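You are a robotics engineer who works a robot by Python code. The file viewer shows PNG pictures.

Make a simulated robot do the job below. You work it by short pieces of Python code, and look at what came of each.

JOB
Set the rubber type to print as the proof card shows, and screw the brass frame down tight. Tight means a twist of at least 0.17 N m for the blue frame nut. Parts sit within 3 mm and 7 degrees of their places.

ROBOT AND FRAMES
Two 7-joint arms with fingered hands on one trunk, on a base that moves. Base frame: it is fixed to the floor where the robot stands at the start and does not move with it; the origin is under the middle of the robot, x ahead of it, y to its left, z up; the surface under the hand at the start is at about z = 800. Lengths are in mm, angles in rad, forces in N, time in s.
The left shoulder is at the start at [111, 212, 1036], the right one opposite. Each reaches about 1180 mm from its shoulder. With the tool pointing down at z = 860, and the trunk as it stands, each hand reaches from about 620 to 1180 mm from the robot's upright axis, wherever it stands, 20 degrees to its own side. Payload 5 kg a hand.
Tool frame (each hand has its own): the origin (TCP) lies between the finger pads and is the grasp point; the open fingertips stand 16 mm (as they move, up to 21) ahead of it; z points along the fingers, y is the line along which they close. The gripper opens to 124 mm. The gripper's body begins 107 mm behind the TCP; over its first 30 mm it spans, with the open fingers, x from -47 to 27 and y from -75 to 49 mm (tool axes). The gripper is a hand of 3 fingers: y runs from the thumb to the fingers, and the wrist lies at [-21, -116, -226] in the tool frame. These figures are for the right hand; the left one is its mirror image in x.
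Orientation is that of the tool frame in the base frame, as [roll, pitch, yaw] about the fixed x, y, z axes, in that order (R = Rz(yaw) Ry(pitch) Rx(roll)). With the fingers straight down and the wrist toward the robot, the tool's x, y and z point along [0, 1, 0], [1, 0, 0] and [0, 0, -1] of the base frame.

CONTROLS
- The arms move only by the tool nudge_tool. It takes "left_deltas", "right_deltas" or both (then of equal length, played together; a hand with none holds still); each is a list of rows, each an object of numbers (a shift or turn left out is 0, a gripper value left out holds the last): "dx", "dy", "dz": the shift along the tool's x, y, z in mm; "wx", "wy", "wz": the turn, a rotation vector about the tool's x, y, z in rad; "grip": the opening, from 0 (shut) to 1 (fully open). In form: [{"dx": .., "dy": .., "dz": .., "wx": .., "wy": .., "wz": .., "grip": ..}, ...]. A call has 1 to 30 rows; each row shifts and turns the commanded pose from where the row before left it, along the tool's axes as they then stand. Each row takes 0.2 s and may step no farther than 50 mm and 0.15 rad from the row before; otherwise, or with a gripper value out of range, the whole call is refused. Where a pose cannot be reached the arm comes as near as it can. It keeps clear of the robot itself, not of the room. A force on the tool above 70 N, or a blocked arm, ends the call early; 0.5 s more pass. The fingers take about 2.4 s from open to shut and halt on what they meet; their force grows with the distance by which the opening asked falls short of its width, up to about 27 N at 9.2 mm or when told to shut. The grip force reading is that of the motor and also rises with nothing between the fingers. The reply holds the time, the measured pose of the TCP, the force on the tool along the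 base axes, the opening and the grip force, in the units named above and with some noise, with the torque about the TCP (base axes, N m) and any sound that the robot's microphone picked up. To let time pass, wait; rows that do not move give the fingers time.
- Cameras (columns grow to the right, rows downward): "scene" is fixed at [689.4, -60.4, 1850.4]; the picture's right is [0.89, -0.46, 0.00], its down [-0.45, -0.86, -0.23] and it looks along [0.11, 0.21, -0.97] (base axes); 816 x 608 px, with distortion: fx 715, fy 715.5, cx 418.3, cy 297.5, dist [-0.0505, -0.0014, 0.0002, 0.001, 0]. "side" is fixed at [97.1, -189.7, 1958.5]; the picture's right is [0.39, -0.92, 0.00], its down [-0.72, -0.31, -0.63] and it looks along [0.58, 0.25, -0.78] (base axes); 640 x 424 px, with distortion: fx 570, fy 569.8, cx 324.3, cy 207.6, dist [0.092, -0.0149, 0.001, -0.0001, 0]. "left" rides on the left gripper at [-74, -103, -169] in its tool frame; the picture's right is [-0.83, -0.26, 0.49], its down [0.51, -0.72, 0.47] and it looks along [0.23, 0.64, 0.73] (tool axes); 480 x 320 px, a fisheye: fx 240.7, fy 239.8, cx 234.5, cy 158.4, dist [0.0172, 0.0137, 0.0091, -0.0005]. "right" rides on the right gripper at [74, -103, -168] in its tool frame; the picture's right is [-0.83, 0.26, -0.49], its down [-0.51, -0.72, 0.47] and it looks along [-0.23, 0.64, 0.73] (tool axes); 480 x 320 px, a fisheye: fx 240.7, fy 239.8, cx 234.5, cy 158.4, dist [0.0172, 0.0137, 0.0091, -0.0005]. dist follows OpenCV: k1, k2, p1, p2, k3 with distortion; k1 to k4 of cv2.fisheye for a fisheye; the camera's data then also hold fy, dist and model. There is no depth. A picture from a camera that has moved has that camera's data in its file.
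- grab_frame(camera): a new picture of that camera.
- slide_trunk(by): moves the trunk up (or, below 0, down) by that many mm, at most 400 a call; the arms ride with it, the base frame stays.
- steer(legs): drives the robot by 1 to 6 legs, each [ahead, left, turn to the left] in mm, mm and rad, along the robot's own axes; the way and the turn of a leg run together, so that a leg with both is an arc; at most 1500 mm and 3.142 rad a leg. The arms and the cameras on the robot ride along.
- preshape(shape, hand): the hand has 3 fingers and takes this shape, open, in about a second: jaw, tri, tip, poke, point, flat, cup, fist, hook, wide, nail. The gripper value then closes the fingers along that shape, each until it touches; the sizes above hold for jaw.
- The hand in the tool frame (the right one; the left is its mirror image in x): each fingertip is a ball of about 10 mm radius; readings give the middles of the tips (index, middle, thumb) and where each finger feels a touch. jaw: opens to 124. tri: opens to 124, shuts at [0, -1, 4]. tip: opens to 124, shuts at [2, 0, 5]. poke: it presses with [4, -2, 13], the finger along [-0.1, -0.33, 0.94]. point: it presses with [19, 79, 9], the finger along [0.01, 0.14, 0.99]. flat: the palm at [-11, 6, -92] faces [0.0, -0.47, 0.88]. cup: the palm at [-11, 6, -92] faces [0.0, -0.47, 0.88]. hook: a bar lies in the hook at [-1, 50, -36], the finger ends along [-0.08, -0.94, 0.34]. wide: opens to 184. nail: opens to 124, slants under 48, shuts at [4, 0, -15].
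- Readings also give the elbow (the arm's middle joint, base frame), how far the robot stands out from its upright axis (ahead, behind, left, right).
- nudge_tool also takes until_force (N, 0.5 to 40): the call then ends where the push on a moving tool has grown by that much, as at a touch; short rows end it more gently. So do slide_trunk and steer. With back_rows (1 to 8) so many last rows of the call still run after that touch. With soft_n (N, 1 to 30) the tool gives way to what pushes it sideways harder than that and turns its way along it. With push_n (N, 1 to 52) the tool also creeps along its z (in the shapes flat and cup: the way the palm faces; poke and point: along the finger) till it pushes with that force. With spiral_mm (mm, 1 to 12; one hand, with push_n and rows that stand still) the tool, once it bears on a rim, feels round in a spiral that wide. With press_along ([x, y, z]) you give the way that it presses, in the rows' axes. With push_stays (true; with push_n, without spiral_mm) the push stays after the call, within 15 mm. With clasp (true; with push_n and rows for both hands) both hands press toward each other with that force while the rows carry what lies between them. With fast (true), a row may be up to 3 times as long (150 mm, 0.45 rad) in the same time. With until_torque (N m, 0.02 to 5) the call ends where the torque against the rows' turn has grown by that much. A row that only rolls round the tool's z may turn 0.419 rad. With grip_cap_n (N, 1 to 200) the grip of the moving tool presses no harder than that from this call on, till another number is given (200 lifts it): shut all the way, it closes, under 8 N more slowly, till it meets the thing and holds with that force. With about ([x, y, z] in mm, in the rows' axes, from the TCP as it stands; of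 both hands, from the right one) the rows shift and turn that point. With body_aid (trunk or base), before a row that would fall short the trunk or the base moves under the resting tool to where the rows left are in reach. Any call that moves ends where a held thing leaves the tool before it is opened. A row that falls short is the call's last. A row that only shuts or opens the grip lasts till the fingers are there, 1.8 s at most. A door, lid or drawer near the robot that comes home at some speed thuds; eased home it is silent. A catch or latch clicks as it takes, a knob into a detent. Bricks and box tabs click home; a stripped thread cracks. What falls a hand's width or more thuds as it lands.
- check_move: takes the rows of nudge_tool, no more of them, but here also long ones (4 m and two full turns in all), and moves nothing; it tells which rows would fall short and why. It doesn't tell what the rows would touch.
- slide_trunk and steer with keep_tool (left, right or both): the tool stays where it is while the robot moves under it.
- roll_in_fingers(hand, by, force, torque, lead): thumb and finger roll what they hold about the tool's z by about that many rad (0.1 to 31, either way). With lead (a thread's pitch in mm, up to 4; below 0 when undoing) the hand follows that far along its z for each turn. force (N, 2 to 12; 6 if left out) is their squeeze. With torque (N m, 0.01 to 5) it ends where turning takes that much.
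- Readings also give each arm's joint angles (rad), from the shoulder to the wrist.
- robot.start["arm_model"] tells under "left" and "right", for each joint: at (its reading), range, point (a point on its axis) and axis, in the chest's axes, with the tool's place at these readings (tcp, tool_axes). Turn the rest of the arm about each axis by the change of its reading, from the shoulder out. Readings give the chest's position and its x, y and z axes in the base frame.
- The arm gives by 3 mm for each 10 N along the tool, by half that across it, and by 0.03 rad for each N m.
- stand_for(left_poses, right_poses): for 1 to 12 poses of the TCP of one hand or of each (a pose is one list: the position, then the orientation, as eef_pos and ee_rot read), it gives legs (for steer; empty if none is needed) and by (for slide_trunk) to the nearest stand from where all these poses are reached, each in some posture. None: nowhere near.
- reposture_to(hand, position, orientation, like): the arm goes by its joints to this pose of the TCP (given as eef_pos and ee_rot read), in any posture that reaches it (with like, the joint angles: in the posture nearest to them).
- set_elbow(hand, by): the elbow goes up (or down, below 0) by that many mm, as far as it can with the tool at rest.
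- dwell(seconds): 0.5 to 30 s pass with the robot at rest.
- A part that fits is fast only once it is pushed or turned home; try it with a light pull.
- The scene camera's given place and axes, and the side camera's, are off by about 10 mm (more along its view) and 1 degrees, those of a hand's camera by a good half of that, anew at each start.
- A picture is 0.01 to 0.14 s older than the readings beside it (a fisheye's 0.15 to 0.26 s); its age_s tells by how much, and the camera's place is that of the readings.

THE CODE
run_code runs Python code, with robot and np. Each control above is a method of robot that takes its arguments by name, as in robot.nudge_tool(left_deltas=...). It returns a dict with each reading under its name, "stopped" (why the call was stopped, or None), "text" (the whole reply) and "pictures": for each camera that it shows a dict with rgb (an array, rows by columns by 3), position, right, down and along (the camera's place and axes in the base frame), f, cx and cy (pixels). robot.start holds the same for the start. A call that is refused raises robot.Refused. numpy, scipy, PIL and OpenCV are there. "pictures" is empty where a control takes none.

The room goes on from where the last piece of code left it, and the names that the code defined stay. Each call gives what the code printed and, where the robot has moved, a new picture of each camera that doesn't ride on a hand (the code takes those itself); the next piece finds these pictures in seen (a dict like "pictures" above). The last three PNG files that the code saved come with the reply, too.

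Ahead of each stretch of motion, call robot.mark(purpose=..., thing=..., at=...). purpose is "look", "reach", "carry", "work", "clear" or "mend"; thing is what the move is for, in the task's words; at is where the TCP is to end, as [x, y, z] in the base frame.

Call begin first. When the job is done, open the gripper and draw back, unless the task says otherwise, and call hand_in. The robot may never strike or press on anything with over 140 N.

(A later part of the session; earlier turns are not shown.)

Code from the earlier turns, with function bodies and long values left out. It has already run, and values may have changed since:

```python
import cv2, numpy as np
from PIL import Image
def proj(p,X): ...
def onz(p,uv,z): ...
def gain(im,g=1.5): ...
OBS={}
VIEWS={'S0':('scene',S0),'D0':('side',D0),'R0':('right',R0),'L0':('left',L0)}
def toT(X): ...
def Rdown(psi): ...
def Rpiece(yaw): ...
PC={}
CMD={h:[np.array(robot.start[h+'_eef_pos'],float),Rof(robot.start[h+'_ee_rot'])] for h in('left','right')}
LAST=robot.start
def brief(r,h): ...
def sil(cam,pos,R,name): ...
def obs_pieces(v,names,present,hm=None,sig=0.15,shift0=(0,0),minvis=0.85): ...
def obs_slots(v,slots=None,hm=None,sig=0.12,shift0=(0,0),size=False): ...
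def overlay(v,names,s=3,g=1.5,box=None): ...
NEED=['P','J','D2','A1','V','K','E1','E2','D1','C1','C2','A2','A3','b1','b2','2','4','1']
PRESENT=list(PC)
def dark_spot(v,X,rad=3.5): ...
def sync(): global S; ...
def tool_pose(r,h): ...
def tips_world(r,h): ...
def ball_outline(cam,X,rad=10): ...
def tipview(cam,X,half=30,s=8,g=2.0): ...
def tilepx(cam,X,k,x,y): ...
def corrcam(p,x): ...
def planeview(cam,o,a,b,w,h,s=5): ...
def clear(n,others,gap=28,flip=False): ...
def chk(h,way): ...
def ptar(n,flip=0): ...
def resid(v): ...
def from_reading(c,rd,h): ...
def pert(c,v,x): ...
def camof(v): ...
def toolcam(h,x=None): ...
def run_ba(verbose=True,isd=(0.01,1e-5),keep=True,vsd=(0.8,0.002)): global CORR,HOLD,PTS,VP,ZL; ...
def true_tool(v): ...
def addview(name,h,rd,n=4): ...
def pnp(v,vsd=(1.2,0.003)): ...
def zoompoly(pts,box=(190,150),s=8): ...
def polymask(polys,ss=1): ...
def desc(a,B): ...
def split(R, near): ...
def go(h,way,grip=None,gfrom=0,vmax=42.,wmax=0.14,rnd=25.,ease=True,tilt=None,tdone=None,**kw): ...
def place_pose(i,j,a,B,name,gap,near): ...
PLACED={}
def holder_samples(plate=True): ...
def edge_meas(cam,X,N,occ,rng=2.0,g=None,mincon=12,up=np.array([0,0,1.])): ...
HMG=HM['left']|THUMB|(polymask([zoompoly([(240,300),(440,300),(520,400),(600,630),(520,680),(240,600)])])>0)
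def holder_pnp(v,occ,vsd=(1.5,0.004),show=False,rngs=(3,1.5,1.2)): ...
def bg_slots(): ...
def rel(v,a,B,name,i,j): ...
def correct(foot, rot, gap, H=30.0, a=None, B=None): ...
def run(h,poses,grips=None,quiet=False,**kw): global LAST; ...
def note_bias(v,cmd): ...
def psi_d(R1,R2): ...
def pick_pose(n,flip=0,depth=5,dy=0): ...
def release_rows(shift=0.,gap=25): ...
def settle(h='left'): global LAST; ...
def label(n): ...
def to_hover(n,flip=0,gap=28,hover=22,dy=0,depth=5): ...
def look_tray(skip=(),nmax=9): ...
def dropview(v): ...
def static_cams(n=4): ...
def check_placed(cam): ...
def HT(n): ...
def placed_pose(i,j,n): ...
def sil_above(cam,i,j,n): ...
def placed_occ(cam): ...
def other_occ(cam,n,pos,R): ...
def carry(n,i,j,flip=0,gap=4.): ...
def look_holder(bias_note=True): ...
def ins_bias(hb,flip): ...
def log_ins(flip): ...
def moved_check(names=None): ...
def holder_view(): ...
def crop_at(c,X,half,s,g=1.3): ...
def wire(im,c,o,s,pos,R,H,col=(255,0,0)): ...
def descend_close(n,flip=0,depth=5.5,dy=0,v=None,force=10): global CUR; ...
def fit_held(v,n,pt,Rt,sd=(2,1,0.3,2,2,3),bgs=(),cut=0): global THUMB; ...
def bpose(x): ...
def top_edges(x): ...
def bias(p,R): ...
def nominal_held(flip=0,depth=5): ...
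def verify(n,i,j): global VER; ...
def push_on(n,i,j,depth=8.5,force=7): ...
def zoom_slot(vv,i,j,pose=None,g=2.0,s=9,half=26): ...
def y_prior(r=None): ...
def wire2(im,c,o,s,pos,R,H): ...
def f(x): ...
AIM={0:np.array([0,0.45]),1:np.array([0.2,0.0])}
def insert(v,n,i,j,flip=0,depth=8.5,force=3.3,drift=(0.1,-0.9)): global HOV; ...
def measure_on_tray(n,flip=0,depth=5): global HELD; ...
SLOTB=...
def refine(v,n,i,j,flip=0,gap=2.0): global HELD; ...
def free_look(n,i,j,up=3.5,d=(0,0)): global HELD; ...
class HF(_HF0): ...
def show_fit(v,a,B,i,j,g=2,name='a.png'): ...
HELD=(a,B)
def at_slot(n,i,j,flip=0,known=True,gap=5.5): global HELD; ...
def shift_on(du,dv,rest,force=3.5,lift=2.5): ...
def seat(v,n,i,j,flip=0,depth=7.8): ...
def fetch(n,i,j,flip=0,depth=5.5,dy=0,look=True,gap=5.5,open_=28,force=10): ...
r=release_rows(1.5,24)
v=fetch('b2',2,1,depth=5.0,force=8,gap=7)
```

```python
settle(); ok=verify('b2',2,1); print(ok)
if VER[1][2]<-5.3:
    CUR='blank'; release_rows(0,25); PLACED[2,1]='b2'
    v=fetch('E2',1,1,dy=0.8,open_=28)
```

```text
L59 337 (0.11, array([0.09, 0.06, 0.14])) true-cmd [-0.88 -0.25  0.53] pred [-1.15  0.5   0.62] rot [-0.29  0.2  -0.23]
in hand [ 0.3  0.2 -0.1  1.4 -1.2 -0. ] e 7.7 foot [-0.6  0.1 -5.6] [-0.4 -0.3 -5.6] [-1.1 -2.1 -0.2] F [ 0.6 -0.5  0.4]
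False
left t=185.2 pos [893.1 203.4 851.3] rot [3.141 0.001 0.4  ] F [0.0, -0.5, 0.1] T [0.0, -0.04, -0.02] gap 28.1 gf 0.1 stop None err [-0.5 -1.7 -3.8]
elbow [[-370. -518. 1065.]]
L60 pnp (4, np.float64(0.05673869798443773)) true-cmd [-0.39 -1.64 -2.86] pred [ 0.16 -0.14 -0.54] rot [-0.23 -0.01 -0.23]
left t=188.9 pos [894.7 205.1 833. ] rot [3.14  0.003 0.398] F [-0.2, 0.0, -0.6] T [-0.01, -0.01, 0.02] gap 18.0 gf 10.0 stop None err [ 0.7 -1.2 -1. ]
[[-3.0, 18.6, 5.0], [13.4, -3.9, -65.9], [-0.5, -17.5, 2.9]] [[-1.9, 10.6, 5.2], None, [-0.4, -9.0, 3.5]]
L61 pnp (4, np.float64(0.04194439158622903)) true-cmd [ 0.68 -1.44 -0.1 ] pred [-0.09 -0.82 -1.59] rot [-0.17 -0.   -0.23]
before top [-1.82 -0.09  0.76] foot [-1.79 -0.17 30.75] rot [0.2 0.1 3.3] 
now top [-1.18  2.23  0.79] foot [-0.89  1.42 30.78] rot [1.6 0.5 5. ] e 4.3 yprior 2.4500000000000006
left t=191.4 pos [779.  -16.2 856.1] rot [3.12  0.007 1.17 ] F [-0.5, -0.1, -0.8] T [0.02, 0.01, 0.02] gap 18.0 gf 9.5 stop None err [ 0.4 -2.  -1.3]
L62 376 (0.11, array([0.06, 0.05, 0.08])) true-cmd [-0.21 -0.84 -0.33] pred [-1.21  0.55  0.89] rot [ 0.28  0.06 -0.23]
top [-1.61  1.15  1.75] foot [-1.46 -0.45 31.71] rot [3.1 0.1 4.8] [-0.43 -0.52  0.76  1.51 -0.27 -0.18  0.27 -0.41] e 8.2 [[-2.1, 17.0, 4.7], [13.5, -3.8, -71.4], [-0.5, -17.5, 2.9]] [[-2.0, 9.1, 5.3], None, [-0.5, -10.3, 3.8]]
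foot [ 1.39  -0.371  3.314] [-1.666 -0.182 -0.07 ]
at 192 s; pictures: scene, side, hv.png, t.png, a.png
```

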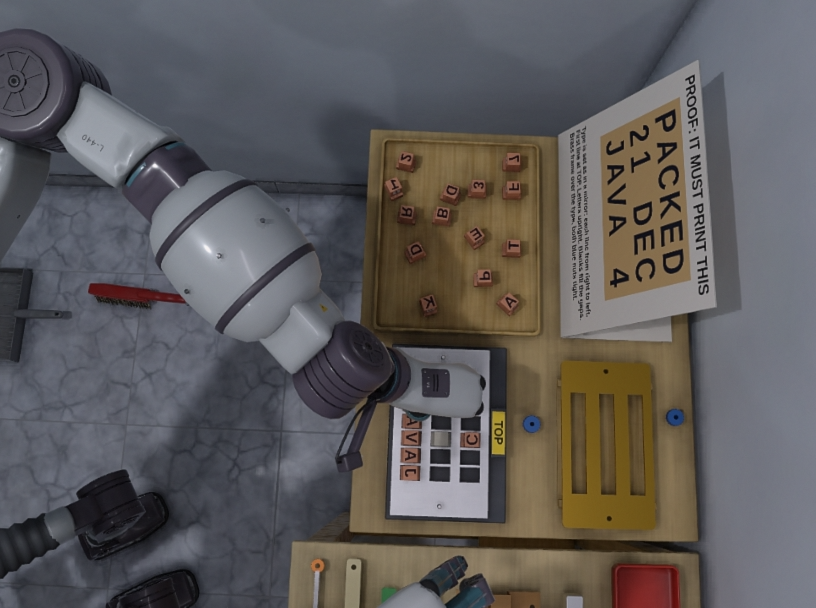

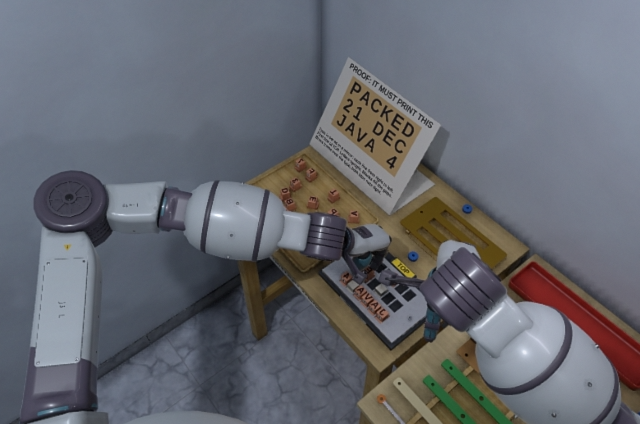

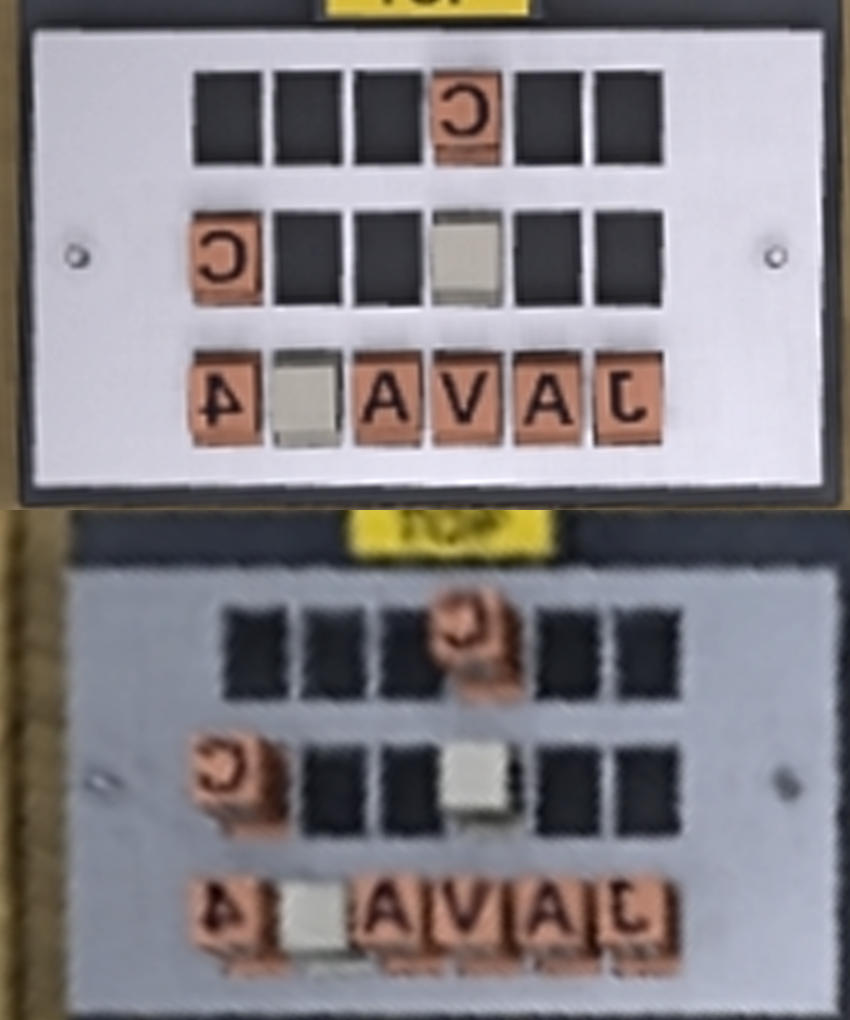

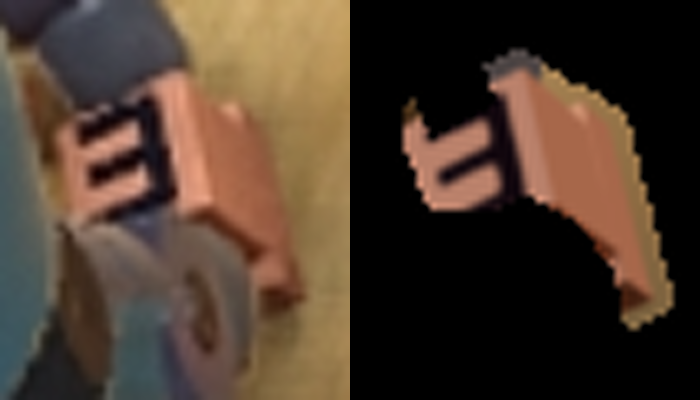

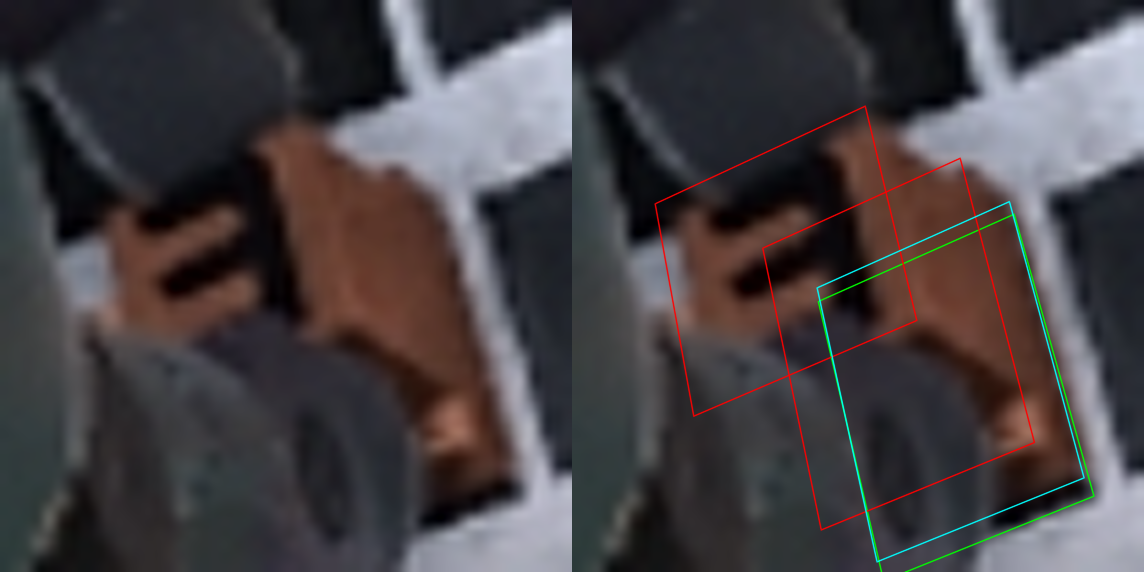

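```python
def descend_close(n,flip=0,depth=5.5,dy=0,v=None,force=10):
    global CUR
    g,psi=pick_pose(n,flip,depth,dy); b=bias(g,Rdown(psi)); b[2]=0.2
    if v is not None:
        hb=true_tool(v)[0]-CMD['left'][0]; b=np.r_[0.35*b[:2]+0.65*hb[:2],0.3+0.3*hb[2]]
    g=g-b
    r=go('left',[(np.r_[g[:2],g[2]+14],psi),(g,psi)],vmax=9,rnd=3,until_force=4,quiet=True)
    if r['stopped']: print(brief(r,'left'),r.get('left_touch')); return False
    r=run('left',[tuple(CMD['left'])],[0.0],grip_cap_n=force); CUR=n; PRESENT.remove(n)
    print(r['left_fingertips'],r['left_touch'])
    return r['left_touch'][0] is not None and r['left_touch'][2] is not None
a,B,x,sd,e,im=fit_held(v,'E2',np.array([-1.4,1.5,2.8]),HELD[1],sd=(1,.25,1,3,3,2),bgs=bg_slots()); print(desc(a,B),x.round(2),round(e,1),rel(v,a,B,'E2',1,1)); HELD=(a,B); show_fit(v,a,B,1,1)
ok=seat(v,'E2',1,1,depth=8.5)
```

```text
top [-1.16  1.58  4.22] foot [-0.87  0.78 34.21] rot [1.6 0.5 4.8] [ 0.24  0.08  1.42 -1.51  0.28 -0.07 -0.15  0.37] 7.4 (array([0.707, 0.864, 0.841]), array([-0.181,  0.223,  0.018]))
left t=194.2 pos [778.  -13.8 847.9] rot [3.12  0.007 1.17 ] F [0.3, 0.0, 0.1] T [-0.01, -0.03, -0.04] gap 17.4 gf 10.2 stop None err [-0.4 -0.7  0.1]
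L63 368 (0.12, array([0.05, 0.04, 0.08])) true-cmd [-0.47 -0.61  0.71] pred [-1.06  0.35  0.71] rot [ 0.46  0.08 -0.22]
in hand [ 0.4  0.4  2.2 -1.6 -1.  -0.8] e 8.5 foot [-0.3 -0.1 -7.8] [ -0.3   1.2 -10. ] [ 1.5 -0.6  0.8] F [-0.1  0.3  0.1]
hover [-0.21 -0.84] pred [-0.3  -0.68] got [-0.51 -0.61]
seated False [[-2.3, 9.7, 5.6], None, [-1.3, -10.2, 5.1]]
at 194 s; pictures: scene, side, a.png, v.png
```

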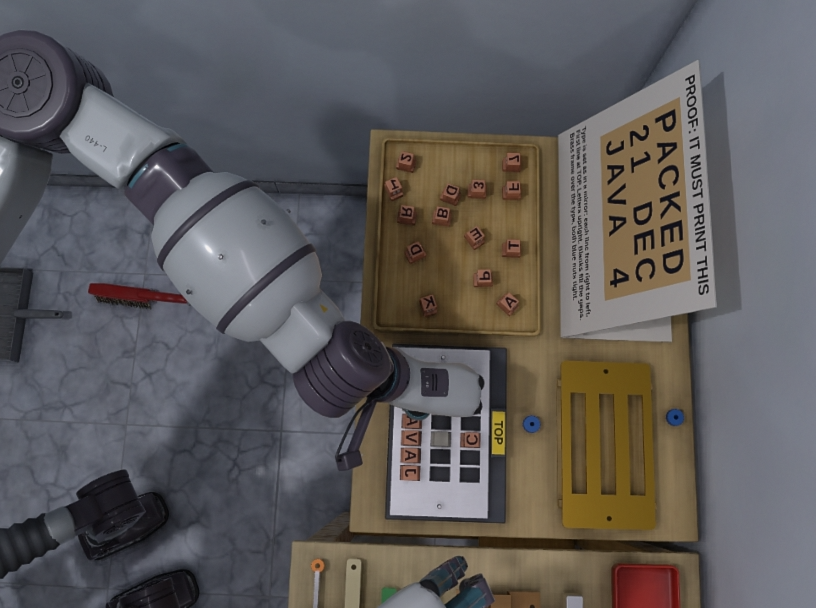

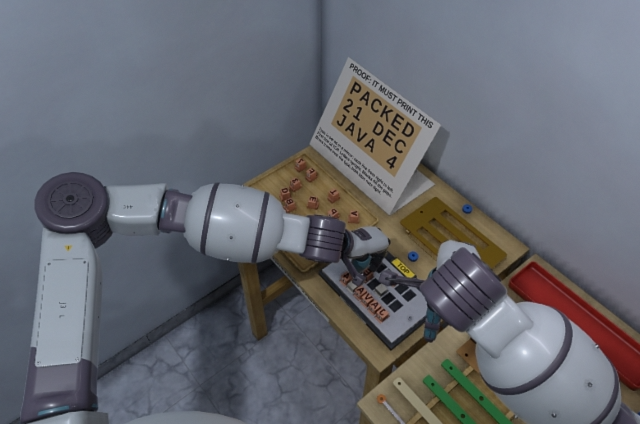

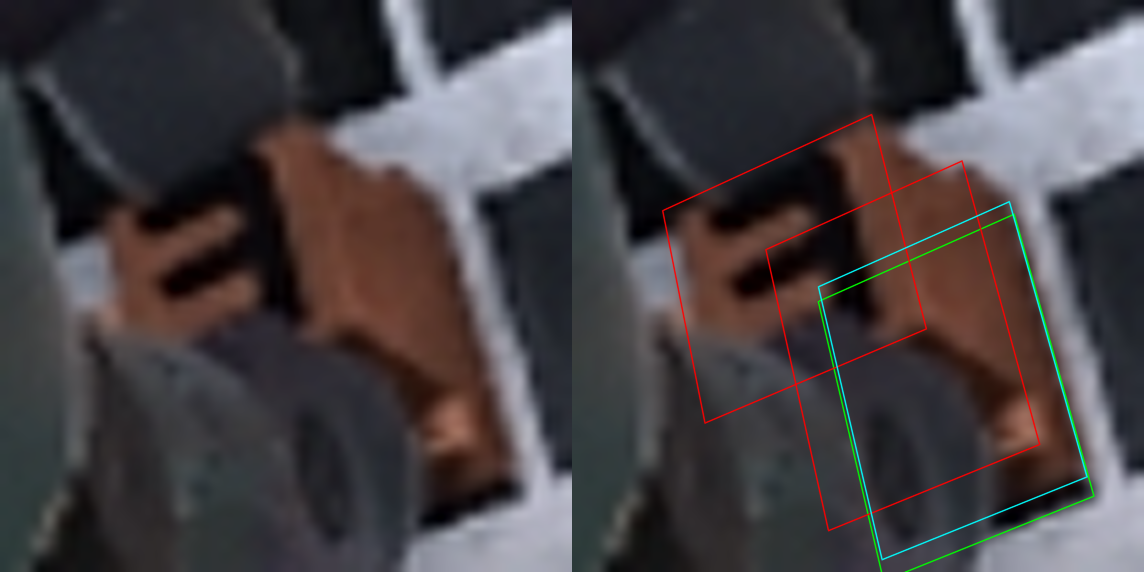

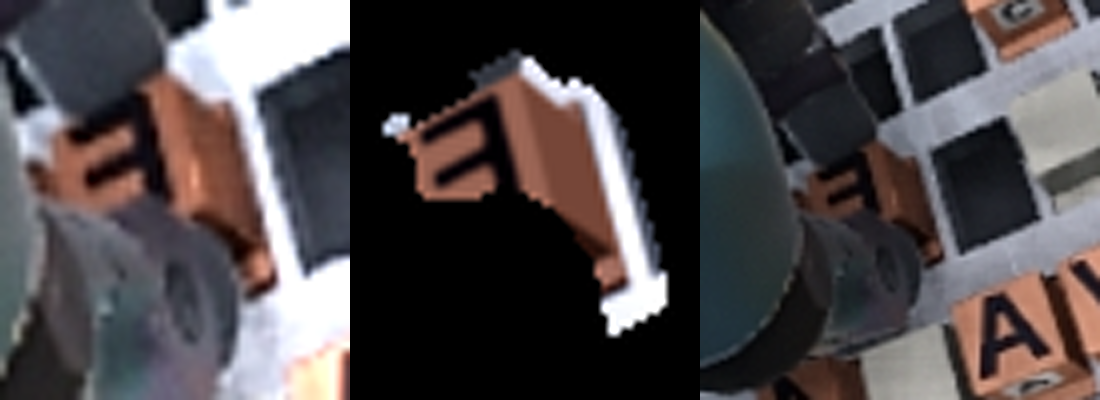

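```python
def verify(n,i,j):
    global VER
    v=look_holder(False); foot,rot=rel(v,*HELD,n,i,j)
    a,B,x,sd,e,im=fit_held(v,n,*HELD,sd=(1.2,.6,1,3,3,2.5),bgs=bg_slots(),cut=float(np.clip(-foot[2]-0.7,0,9.0)))
    f2,r2=rel(v,a,B,n,i,j); F=Rpiece(HOLD[3]).T@np.array(LAST['left_contact_force'])
    print('in hand',x[:6].round(1),'e',round(e,1),'foot',foot.round(1),f2.round(1),r2.round(1),'F',F.round(1)); VER=(v,foot,f2,F)
    Image.fromarray(np.hstack([im,cv2.resize(gain(VIEWS[v][1]['rgb'][160:260,200:300],1.6),(400,400),interpolation=cv2.INTER_CUBIC)])).save('v.png')
    return foot[2]<-5.2 and f2[2]<-5.2 and np.abs(x[:2]).max()<1.5 and x[2]>-1 and np.abs(x[3:6]).max()<5 and np.linalg.norm(F)<3.5
def at_slot(n,i,j,flip=0,known=True,gap=6):
    global HELD
    y0=y_prior()
    if carry(n,i,j,flip,gap=gap) is None: return None
    settle(); v=look_holder(); a0=HELD[0].copy(); a0[1]+=0.7*(y_prior()-y0)
    shallow=a0[2]>0
    a0[2]+=1.0 if shallow else 0.2
    a,B,x,sd,e,im=fit_held(v,n,a0,HELD[1],sd=(.7,.27,1.0 if shallow else .4,2,2,1.5) if known else (2,.3,.7,2,2,2),bgs=bg_slots()); print(desc(a,B),x.round(2),'e',round(e,1),LAST['left_fingertips'],LAST['left_touch']); HELD=(a,B)
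    global FITX
    FITX=(x,e); print('foot',*rel(v,a,B,n,i,j)); show_fit(v,a,B,i,j); return v
def good(v,n,i,j):
    if v is None: return False
    foot,rot=rel(v,*HELD,n,i,j); x,e=FITX
    return np.abs(x[:3]).max()<1.3 and np.abs(x[3:6]).max()<3 and e<9 and np.abs(foot[:2]).max()<3.2 and foot[2]>1
release_rows(0.8,24); PLACED[1,1]='E2'
v=fetch('D2',1,2,depth=6,gap=6)
ok=good(v,'D2',1,2) and seat(v,'D2',1,2)
```

```text
left t=198.2 pos [842.1 208.2 855.9] rot [-3.141  0.     1.639] F [0.0, 0.6, 0.7] T [0.0, 0.04, 0.0] gap 27.6 gf 0.1 stop None err [-2.6 -2.   0.8]
elbow [[-377. -568. 1143.]]
L64 pnp (4, np.float64(0.022249598559868383)) true-cmd [-1.99 -1.04 -0.35] pred [-1.24 -1.45 -0.22] rot [-0.01  0.04  0.13]
left t=201.9 pos [844.6 209.3 830.1] rot [-3.141  0.     1.639] F [0.2, -0.4, 0.3] T [0.02, -0.03, 0.03] gap 15.5 gf 10.3 stop None err [-0.6 -0.6 -0.8]
[[-1.7, 16.3, 4.9], [13.4, -5.1, -63.8], [0.2, -17.5, 3.4]] [[-2.0, 10.5, 5.4], None, [-0.7, -10.5, 2.9]]
L65 pnp (4, np.float64(0.026635949033938615)) true-cmd [-0.26 -0.91 -0.11] pred [-1.44 -1.34 -0.25] rot [-0.02 -0.01  0.09]
before top [-1.14 -0.35 -2.3 ] foot [-1.13 -0.35 27.7 ] rot [0.  0.  3.6] 
now top [-0.69  1.65 -2.3 ] foot [-0.6   1.48 27.7 ] rot [0.3 0.2 4.7] e 4.4 yprior 1.3000000000000003
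left t=204.6 pos [765.3 -36.  857. ] rot [ 3.139 -0.001  1.171] F [-0.6, -0.3, 0.1] T [0.0, -0.02, 0.0] gap 15.4 gf 10.4 stop None err [-2.5  0.1  1.9]
L66 307 (0.11, array([0.06, 0.05, 0.07])) true-cmd [-1.92 -0.84  1.38] pred [-1.2   0.52  0.74] rot [0.31 0.07 0.12]
top [-0.57  1.72 -1.99] foot [-0.5   1.74 28.01] rot [-0.   0.1  4.6] [ 0.13  0.07  0.11 -0.37 -0.04 -0.14  0.17  0.17] e 7.1 [[-1.7, 16.3, 4.9], [13.2, -2.4, -71.4], [0.2, -17.5, 3.4]] [[-1.7, 9.3, 5.8], None, [-1.2, -10.2, 3.6]]
foot [1.29  0.157 6.327] [0.168 0.23  0.261]
left t=207.1 pos [768.8 -35.9 847.2] rot [-3.141  0.006  1.168] F [0.3, -0.1, 0.2] T [0.0, -0.03, -0.02] gap 15.4 gf 10.1 stop stopped in row 8 (left hand): the force on the tool changed by as much as was asked; the commanded pose now lies on the row's line, as far along as the tool got err [ 1.  -1.2  0. ]
L67 308 (0.11, array([0.05, 0.04, 0.07])) true-cmd [-0.46 -1.15  0.2 ] pred [-1.28  0.34  0.82] rot [0.11 0.1  0.03]
in hand [ 0.2  0.3  0.7 -0.8  0.4  0.2] e 8.4 foot [-0.2  0.9 -2.7] [-0.6  1.5 -3.4] [ 0.9  0.3 -0.2] F [-0.1  0.3  0.2]
hover [-1.92 -0.84] pred [-1.16 -0.79] got [-0.49 -1.14]
shift [-0.1  -0.69]
left t=208.9 pos [767.8 -36.1 841.7] rot [-3.141  0.006  1.166] F [0.7, -0.6, 0.0] T [0.02, -0.03, -0.01] gap 15.6 gf 9.8 stop None err [ 0.6 -1.8 -0.4]
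L68 307 (0.12, array([0.04, 0.04, 0.06])) true-cmd [-0.13 -0.54  2.11] pred [-1.28  0.34  0.81] rot [0.17 0.08 0.05]
in hand [-0.4  0.6  1.  -0.9  2.6  0.1] e 8.8 foot [-1.   0.2 -5.9] [-2.1  1.2 -6.8] [ 0.8  2.6 -0.1] F [0.2 0.9 0. ]
seated True [[-1.7, 11.1, 5.1], None, [-1.0, -9.0, 3.1]]
at 209 s; pictures: scene, side, t.png, a.png, v.png
```

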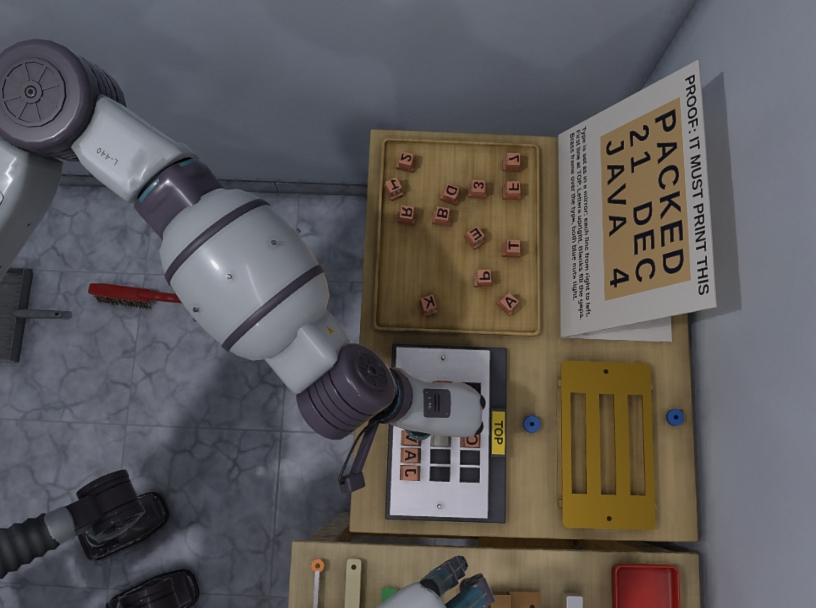

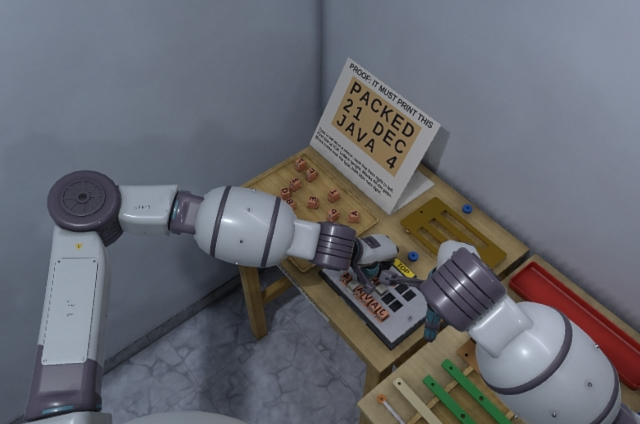

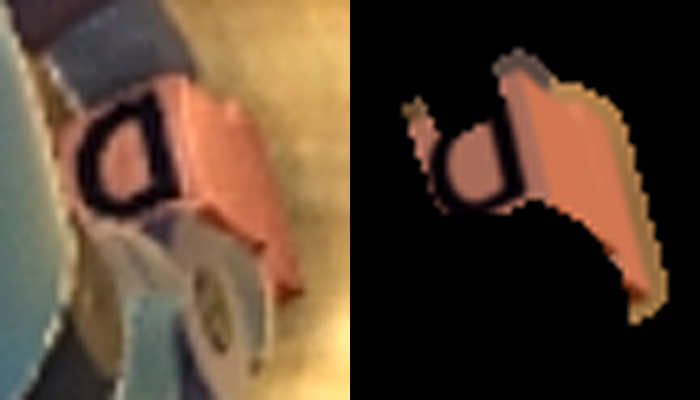

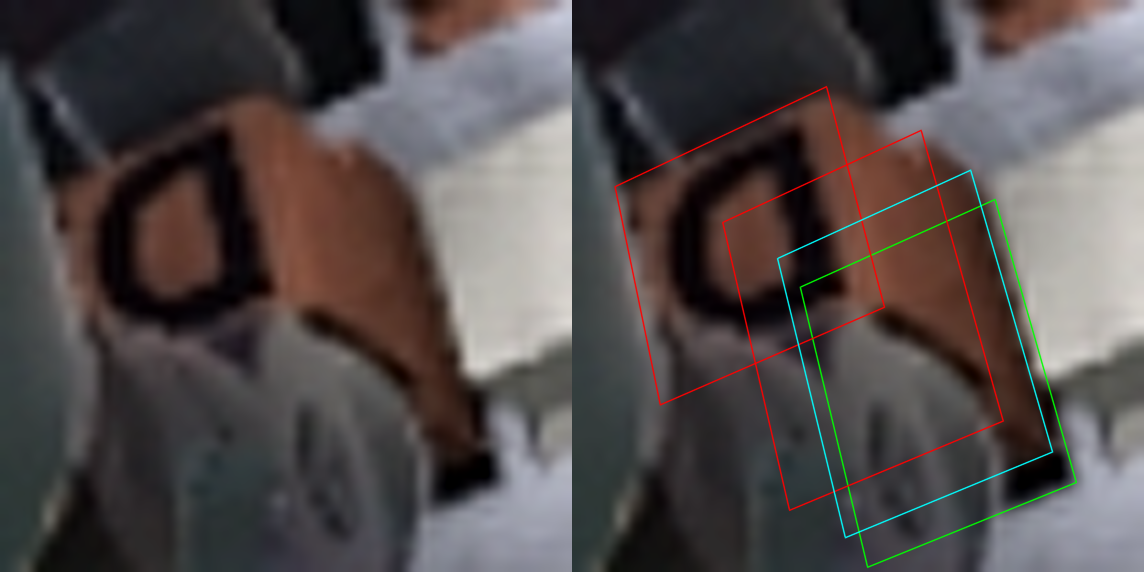

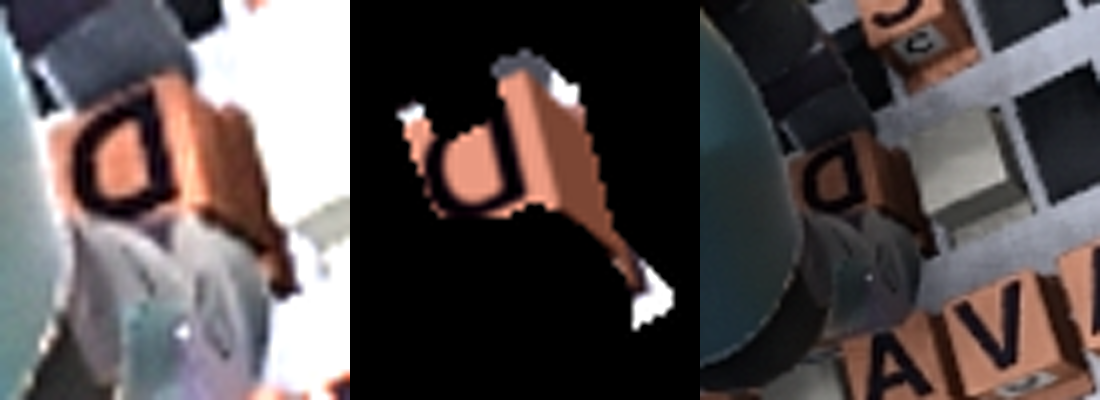

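```python
AIM[0]=np.array([-0.35,-0.1])
def seat(v,n,i,j,flip=0,depth=8.2):
    hb=(true_tool(v)[0]-CMD['left'][0])[:2]; w=0.5
    pred=w*(hb+[0.7,-0.3])+(1-w)*np.mean(SLOTB[flip][-4:],0)
    r=insert(v,n,i,j,flip,depth=depth,drift=pred-hb,force=5.5); ok=verify(n,i,j)
    s=(true_tool(VER[0])[0]-CMD['left'][0])[:2]-0.12*np.array(LAST['left_contact_force'][:2]); SLOTB[flip].append(s); print('hover',hb.round(2),'pred',pred.round(2),'got',s.round(2))
    for k in range(2):
        vv,foot,f2,F=VER
        if ok or np.abs(foot[:2]).max()>3 or not r['stopped']: break
        d=-(foot[:2]-AIM[flip])*0.9+0.35*F[:2]; m=np.linalg.norm(d)
        d*=np.clip(m,0.7,2.0)/max(m,1e-6); print('shift',d.round(2))
        r=shift_on(d[0],d[1],max(1.5,depth+foot[2]),force=5,lift=float(np.clip(-foot[2]+0.5,2.0,3.5))); ok=verify(n,i,j)
    print('seated',ok,LAST['left_touch']); return ok
r=release_rows(1.6,24); PLACED[1,2]='D2'
to_hover('1',gap=28,dy=1.6,depth=5.7); print(LAST['left_joint angles'],toT(np.array(LAST['left_elbow'])).round(0))
settle(); v=look_tray(); p,R=true_tool(v); print('1 in tool',R.T@(PC['1'][0]-p),'R',R.T@(PC['R'][0]-p),LAST['left_fingertips']); holder_view()
Image.fromarray(overlay(v,PRESENT,s=2)).save('a.png')
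```

```text
left t=214.2 pos [860.1 316.3 856. ] rot [-3.14  -0.003 -3.096] F [-0.1, 0.3, -0.8] T [0.01, 0.0, 0.01] gap 26.0 gf 0.0 stop None err [ 0.4 -1.2  0.9]
[2.56, 0.632, -1.983, 1.452, 1.4, -1.85, 2.335] [[-336. -472. 1152.]]
L69 pnp (2, np.float64(0.018882773974571526)) true-cmd [ 0.19 -3.29 -0.41] pred [-1.77 -1.85 -0.99] rot [-0.13  0.17 -0.12]
1 in tool [ 0.809  1.174 21.604] R [  3.458 -47.715  21.708] [[-2.7, 23.6, 5.2], [12.6, -3.8, -57.1], [0.4, -24.0, 4.0]]
at 215 s; pictures: scene, side, hv.png, a.png
```

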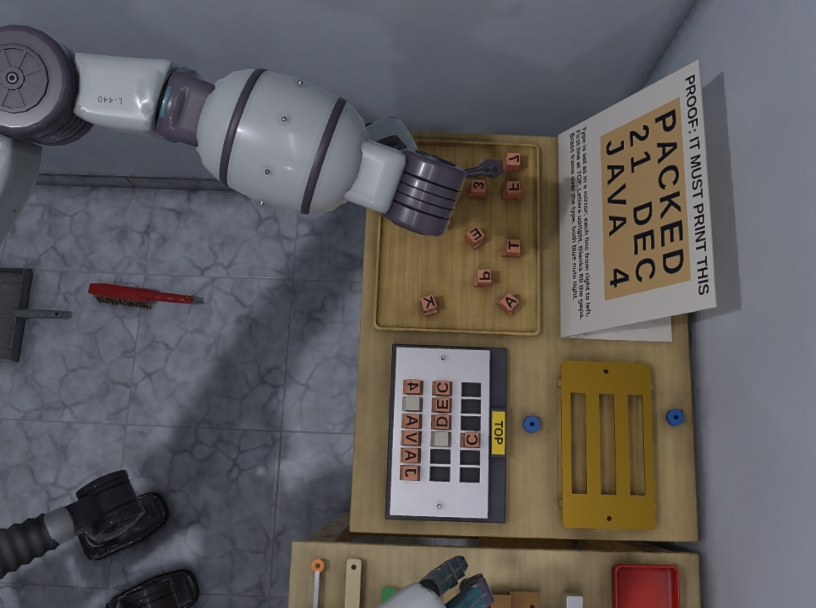

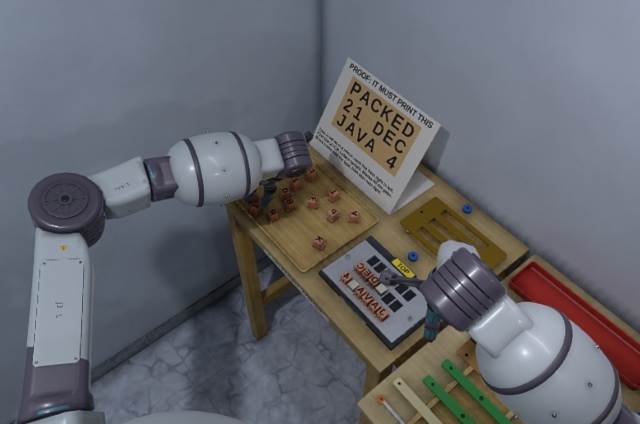

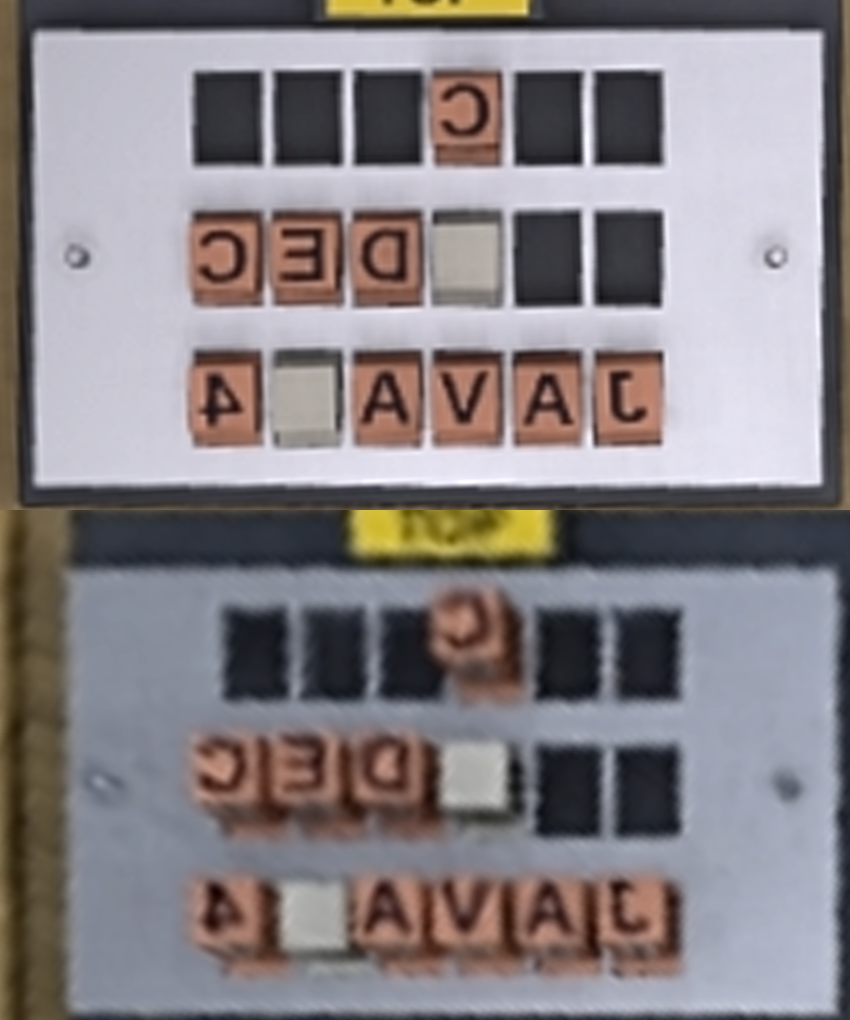

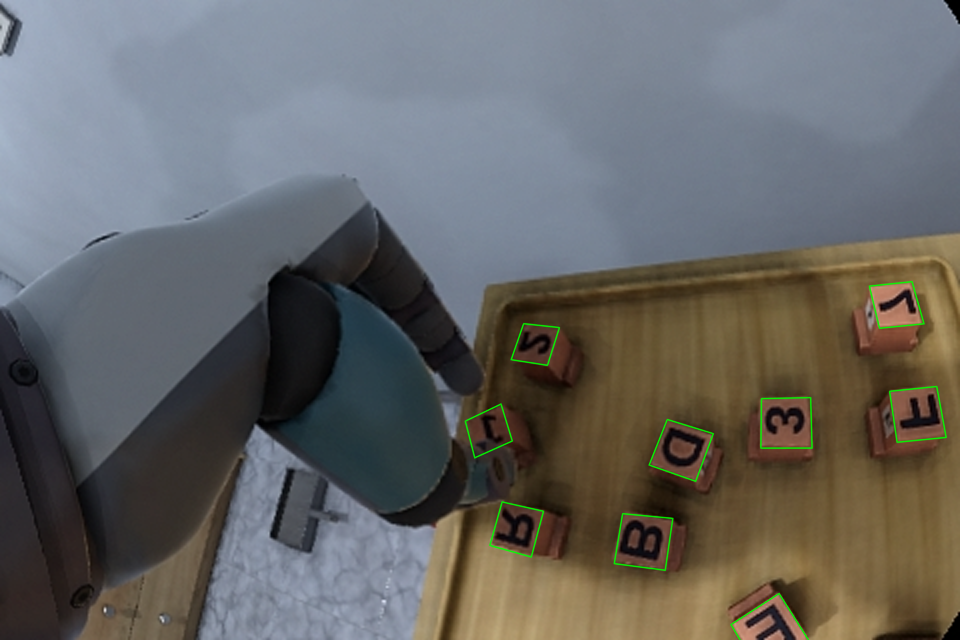

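```python
DECOY=['T','F','B','R','7','3']
def centre_mask(cam,n):
    m=np.zeros(cam['rgb'].shape[:2],np.uint8); q=np.array([(-7.5,-8.3,0),(7.5,-8.3,0),(7.5,8.3,0),(-7.5,8.3,0)])@Rpiece(PC[n][1]).T+PC[n][0]
    cv2.fillConvexPoly(m,(proj(cam,q)*16).astype(np.int32),1,shift=4); return m>0
_obs=obs_pieces
def obs_pieces(v,names,present,hm=None,sig=0.15,shift0=(0,0),minvis=0.85):
    out=_obs(v,[n for n in names if n not in DECOY],present,hm,sig,shift0,minvis); cam=camof(v)
    for n in names:
        if n in DECOY:
            uv=proj(cam,PC[n][0])[0]
            if not(15<uv[0]<465 and 15<uv[1]<300): continue
            s=sil(cam,PC[n][0],Rpiece(PC[n][1]),n)
            if (s&hm).sum()>0.1*s.sum(): continue
            out.update(_obs(v,[n],present,hm|centre_mask(cam,n),sig*1.6,shift0,0.35))
    return out
est={n:[] for n in DECOY}; ALLP=list(PC)
for vv,pres in(('L2',ALLP),('L3',[n for n in ALLP if n!='J']),('L20',[n for n in ALLP if n not in('J','A2','b1')]),('L21',[n for n in ALLP if n not in('J','A2','b1','A3')]),('L30',[n for n in ALLP if n not in('J','A2','b1','A3')]),('L31',[n for n in ALLP if n not in('J','A2','b1','A3','4')])):
    o=obs_pieces(vv,DECOY,pres,HMG,0.1)
    for n in o: est[n].append(onz(camof(vv),OBS[vv,n],ZL)[0])
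for n in DECOY:
    e=np.array(est[n]); print(n,len(e),(np.median(e,0)-PC[n][0]).round(2),e.std(0).round(2)); PC[n][0]=np.median(e,0); PTS[n]=PC[n][0].copy()
NEED=NEED+DECOY
v=look_tray(); note_bias(v,CMD['left']); p,R=true_tool(v); print('1 in tool',R.T@(PC['1'][0]-p))
if descend_close('1',0,5.7,1.6,v):
    k=measure_on_tray('1',0,5.7); v=at_slot('1',1,4,0,k is not None)
    ok=good(v,'1',1,4) and seat(v,'1',1,4)
```

```text
T 6 [0.33 0.36 0.  ] [0.23 0.19 0.  ]
F 2 [0.52 0.15 0.  ] [0.9  0.22 0.  ]
B 6 [-0.31  0.02 -0.  ] [0.65 0.22 0.  ]
R 3 [0.11 0.15 0.  ] [0.55 0.55 0.  ]
7 2 [-1.97 -0.21  0.  ] [1.55 0.25 0.  ]
3 4 [-0.5   0.52 -0.  ] [0.34 0.21 0.  ]
L70 pnp (7, np.float64(0.3398536592425223)) true-cmd [ 0.48 -3.23  0.08] pred [-1.77 -1.85 -0.99] rot [-0.19  1.14 -0.02]
1 in tool [ 0.724  1.133 22.105]
left t=217.6 pos [858.4 316.3 832. ] rot [-3.14  -0.003 -3.096] F [-0.2, -0.4, -0.5] T [-0.01, 0.0, 0.04] gap 16.6 gf 9.5 stop None err [ 0.6 -2.4  0.9]
[[-3.0, 15.9, 4.8], [11.4, -4.0, -63.1], [0.1, -19.2, 3.0]] [[-2.3, 9.0, 5.2], None, [-0.9, -11.4, 2.3]]
L71 pnp (5, np.float64(0.2685400296354429)) true-cmd [-0.05 -4.01  0.77] pred [-0.3  -2.74 -0.31] rot [-0.11  0.89 -0.09]
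before top [-1.28  0.54 -1.28] foot [-1.75  0.58 28.72] rot [-0.1 -0.9  3.4] 
now top [-1.05  0.37 -1.26] foot [-0.56  0.08 28.73] rot [0.6 0.9 4.3] e 5.3 yprior 0.25000000000000044
left t=221.9 pos [743.2 -79.4 858.4] rot [3.132 0.017 1.16 ] F [-0.5, 0.3, 0.5] T [0.0, 0.01, 0.01] gap 16.6 gf 10.1 stop None err [-3.9 -0.6  2.4]
L72 267 (0.14, array([0.05, 0.05, 0.14])) true-cmd [-4.68 -0.09  2.57] pred [-1.5   0.52  0.87] rot [-0.02 -0.1  -0.15]
top [-1.67  0.53 -0.83] foot [-1.51  0.73 29.17] rot [-0.4  0.3  4.1] [-0.62  0.13  0.23 -0.95 -0.63 -0.25  0.26  0.13] e 5.6 [[-3.0, 15.9, 4.8], [12.1, -3.3, -71.0], [-1.4, -19.1, 3.6]] [[-3.5, 8.8, 4.3], None, [-2.1, -11.7, 2.8]]
foot [ 2.909 -1.756  7.294] [ 1.084 -0.532  0.105]
left t=224.6 pos [746.9 -79.1 841.2] rot [-3.14   0.006  1.16 ] F [-0.3, 0.3, -0.1] T [0.0, 0.0, -0.01] gap 14.7 gf 9.7 stop None err [-1.1 -2.4 -0.4]
L73 263 (0.12, array([0.04, 0.04, 0.11])) true-cmd [-1.6  -0.88  2.24] pred [-2.07  0.41  1.17] rot [ 0.13 -0.17 -0.11]
in hand [ 0.2  0.4  1.2  0.4 -0.7 -0.1] e 6.1 foot [-0.4  0.7 -7.4] [-0.3  0.9 -8.6] [-0.1 -0.7  0.2] F [-0.1 -0.4 -0.1]
hover [-4.68 -0.09] pred [-2.31 -0.47] got [-1.57 -0.92]
seated True [[-1.8, 9.3, 5.2], None, [-1.8, -10.4, 3.6]]
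at 225 s; pictures: scene, side, t.png, a.png, v.png
```

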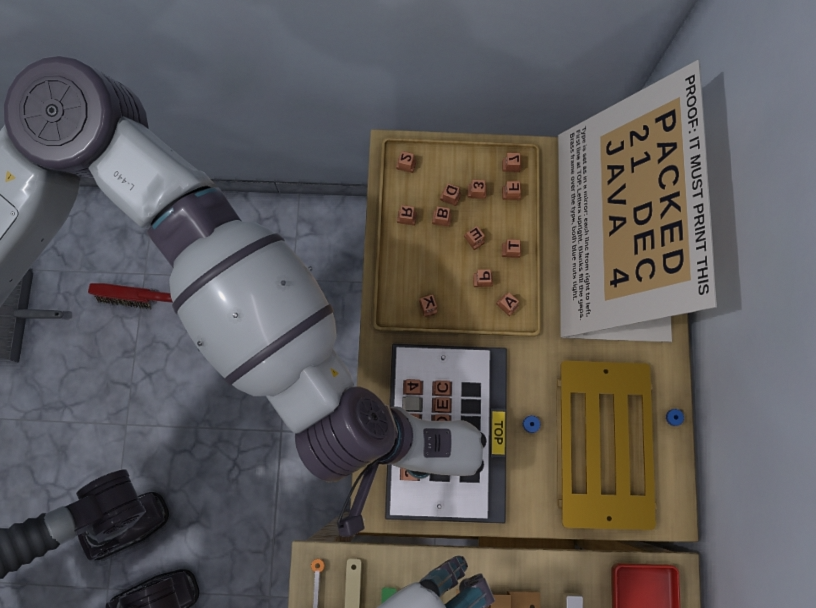

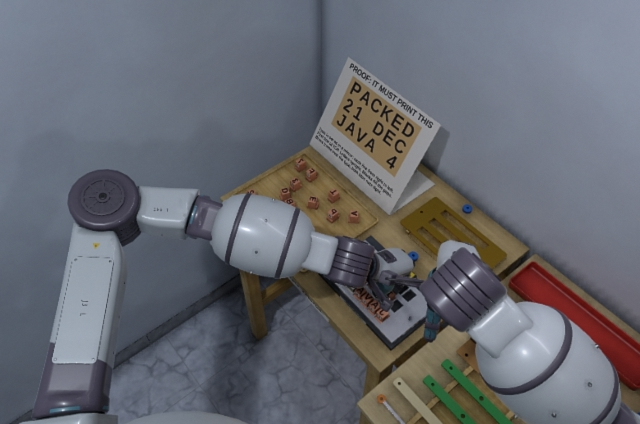

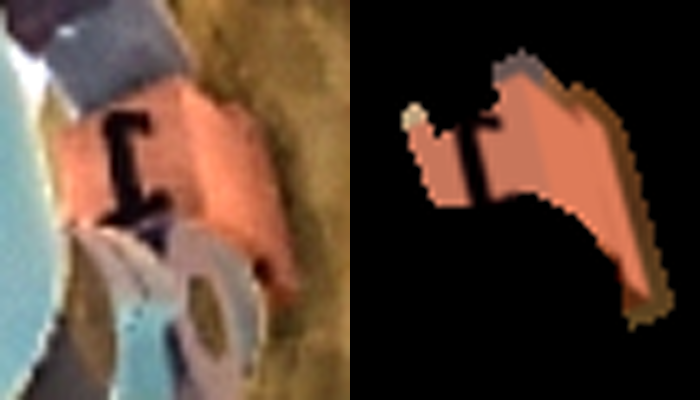

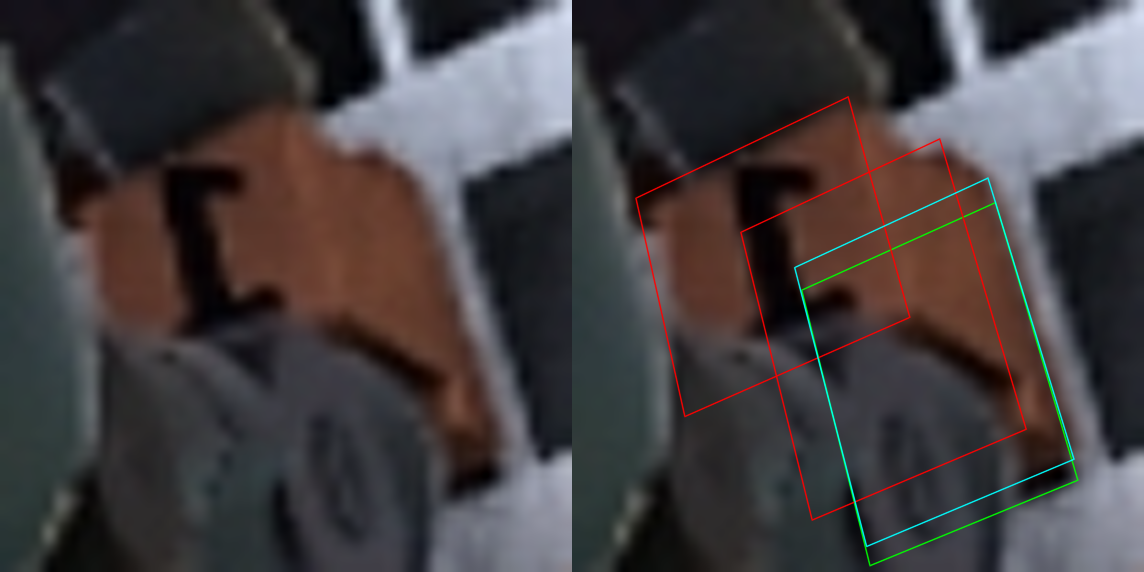

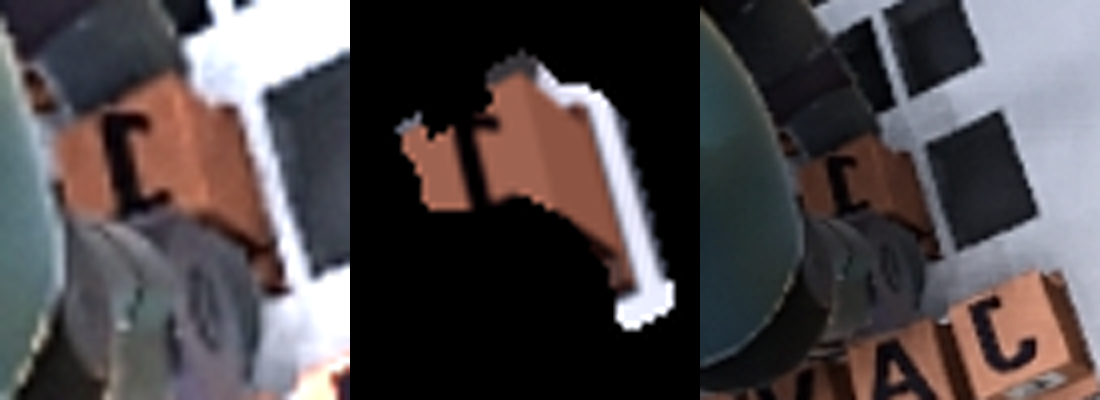

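```python
release_rows(1.6,24); PLACED[1,4]='1'
v=fetch('2',1,5,depth=6,dy=0,gap=6)
print(good(v,'2',1,5))
```

```text
left t=229.0 pos [897.  345.1 854.3] rot [3.141 0.002 0.962] F [-0.5, -0.3, -0.3] T [-0.02, -0.01, 0.0] gap 27.1 gf 0.0 stop None err [ 1.2 -4.1 -0.8]
elbow [[-397. -618. 1086.]]
L74 pnp (10, np.float64(0.2377384146329942)) true-cmd [ 0.86 -3.91 -0.77] pred [-1.09 -1.24 -0.78] rot [ 0.04 -0.23  0.08]
left t=232.4 pos [894.6 347.9 830.7] rot [3.141 0.002 0.962] F [-0.2, -0.4, 0.3] T [-0.03, 0.02, 0.0] gap 15.3 gf 9.7 stop None err [ 0.4 -3.5 -0.3]
[[-3.2, 15.8, 4.8], [12.6, -5.0, -62.0], [0.1, -18.3, 3.5]] [[-1.9, 10.2, 4.4], None, [-1.4, -9.7, 2.5]]
L75 pnp (10, np.float64(0.27206203044390886)) true-cmd [ 0.12 -3.42  0.31] pred [-0.07 -2.65 -0.77] rot [-0.   -0.18  0.02]
before top [-0.8   1.57 -1.75] foot [-0.85  1.49 28.25] rot [ 0.1 -0.1  3.5] 
now top [-0.56  0.85 -1.74] foot [-0.32  0.29 28.25] rot [1.1 0.4 5.3] e 3.9 yprior 0.6499999999999999
left t=236.1 pos [ 736.6 -102.9  854.6] rot [3.128 0.006 1.177] F [0.2, 0.6, 0.2] T [0.0, 0.0, 0.0] gap 15.2 gf 9.9 stop None err [ 0.5 -2.7 -0.5]
L76 174 (0.16, array([0.06, 0.05, 0.19])) true-cmd [ 0.52 -1.25  0.27] pred [-2.21  0.37  1.26] rot [ 0.2   0.04 -0.2 ]
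top [-0.37  1.34 -1.39] foot [ 0.01  0.78 28.6 ] rot [1.1 0.7 5.6] [ 0.18  0.1   0.15  0.    0.27  0.3  -0.15  0.31] e 6.1 [[-1.4, 16.9, 4.6], [12.7, -2.1, -70.3], [0.1, -18.3, 3.5]] [[-1.6, 9.5, 4.9], None, [-1.6, -9.9, 3.2]]
foot [-0.262  3.578  4.687] [-0.151  0.437 -0.499]
False
at 237 s; pictures: scene, side, hv.png, t.png, a.png
```

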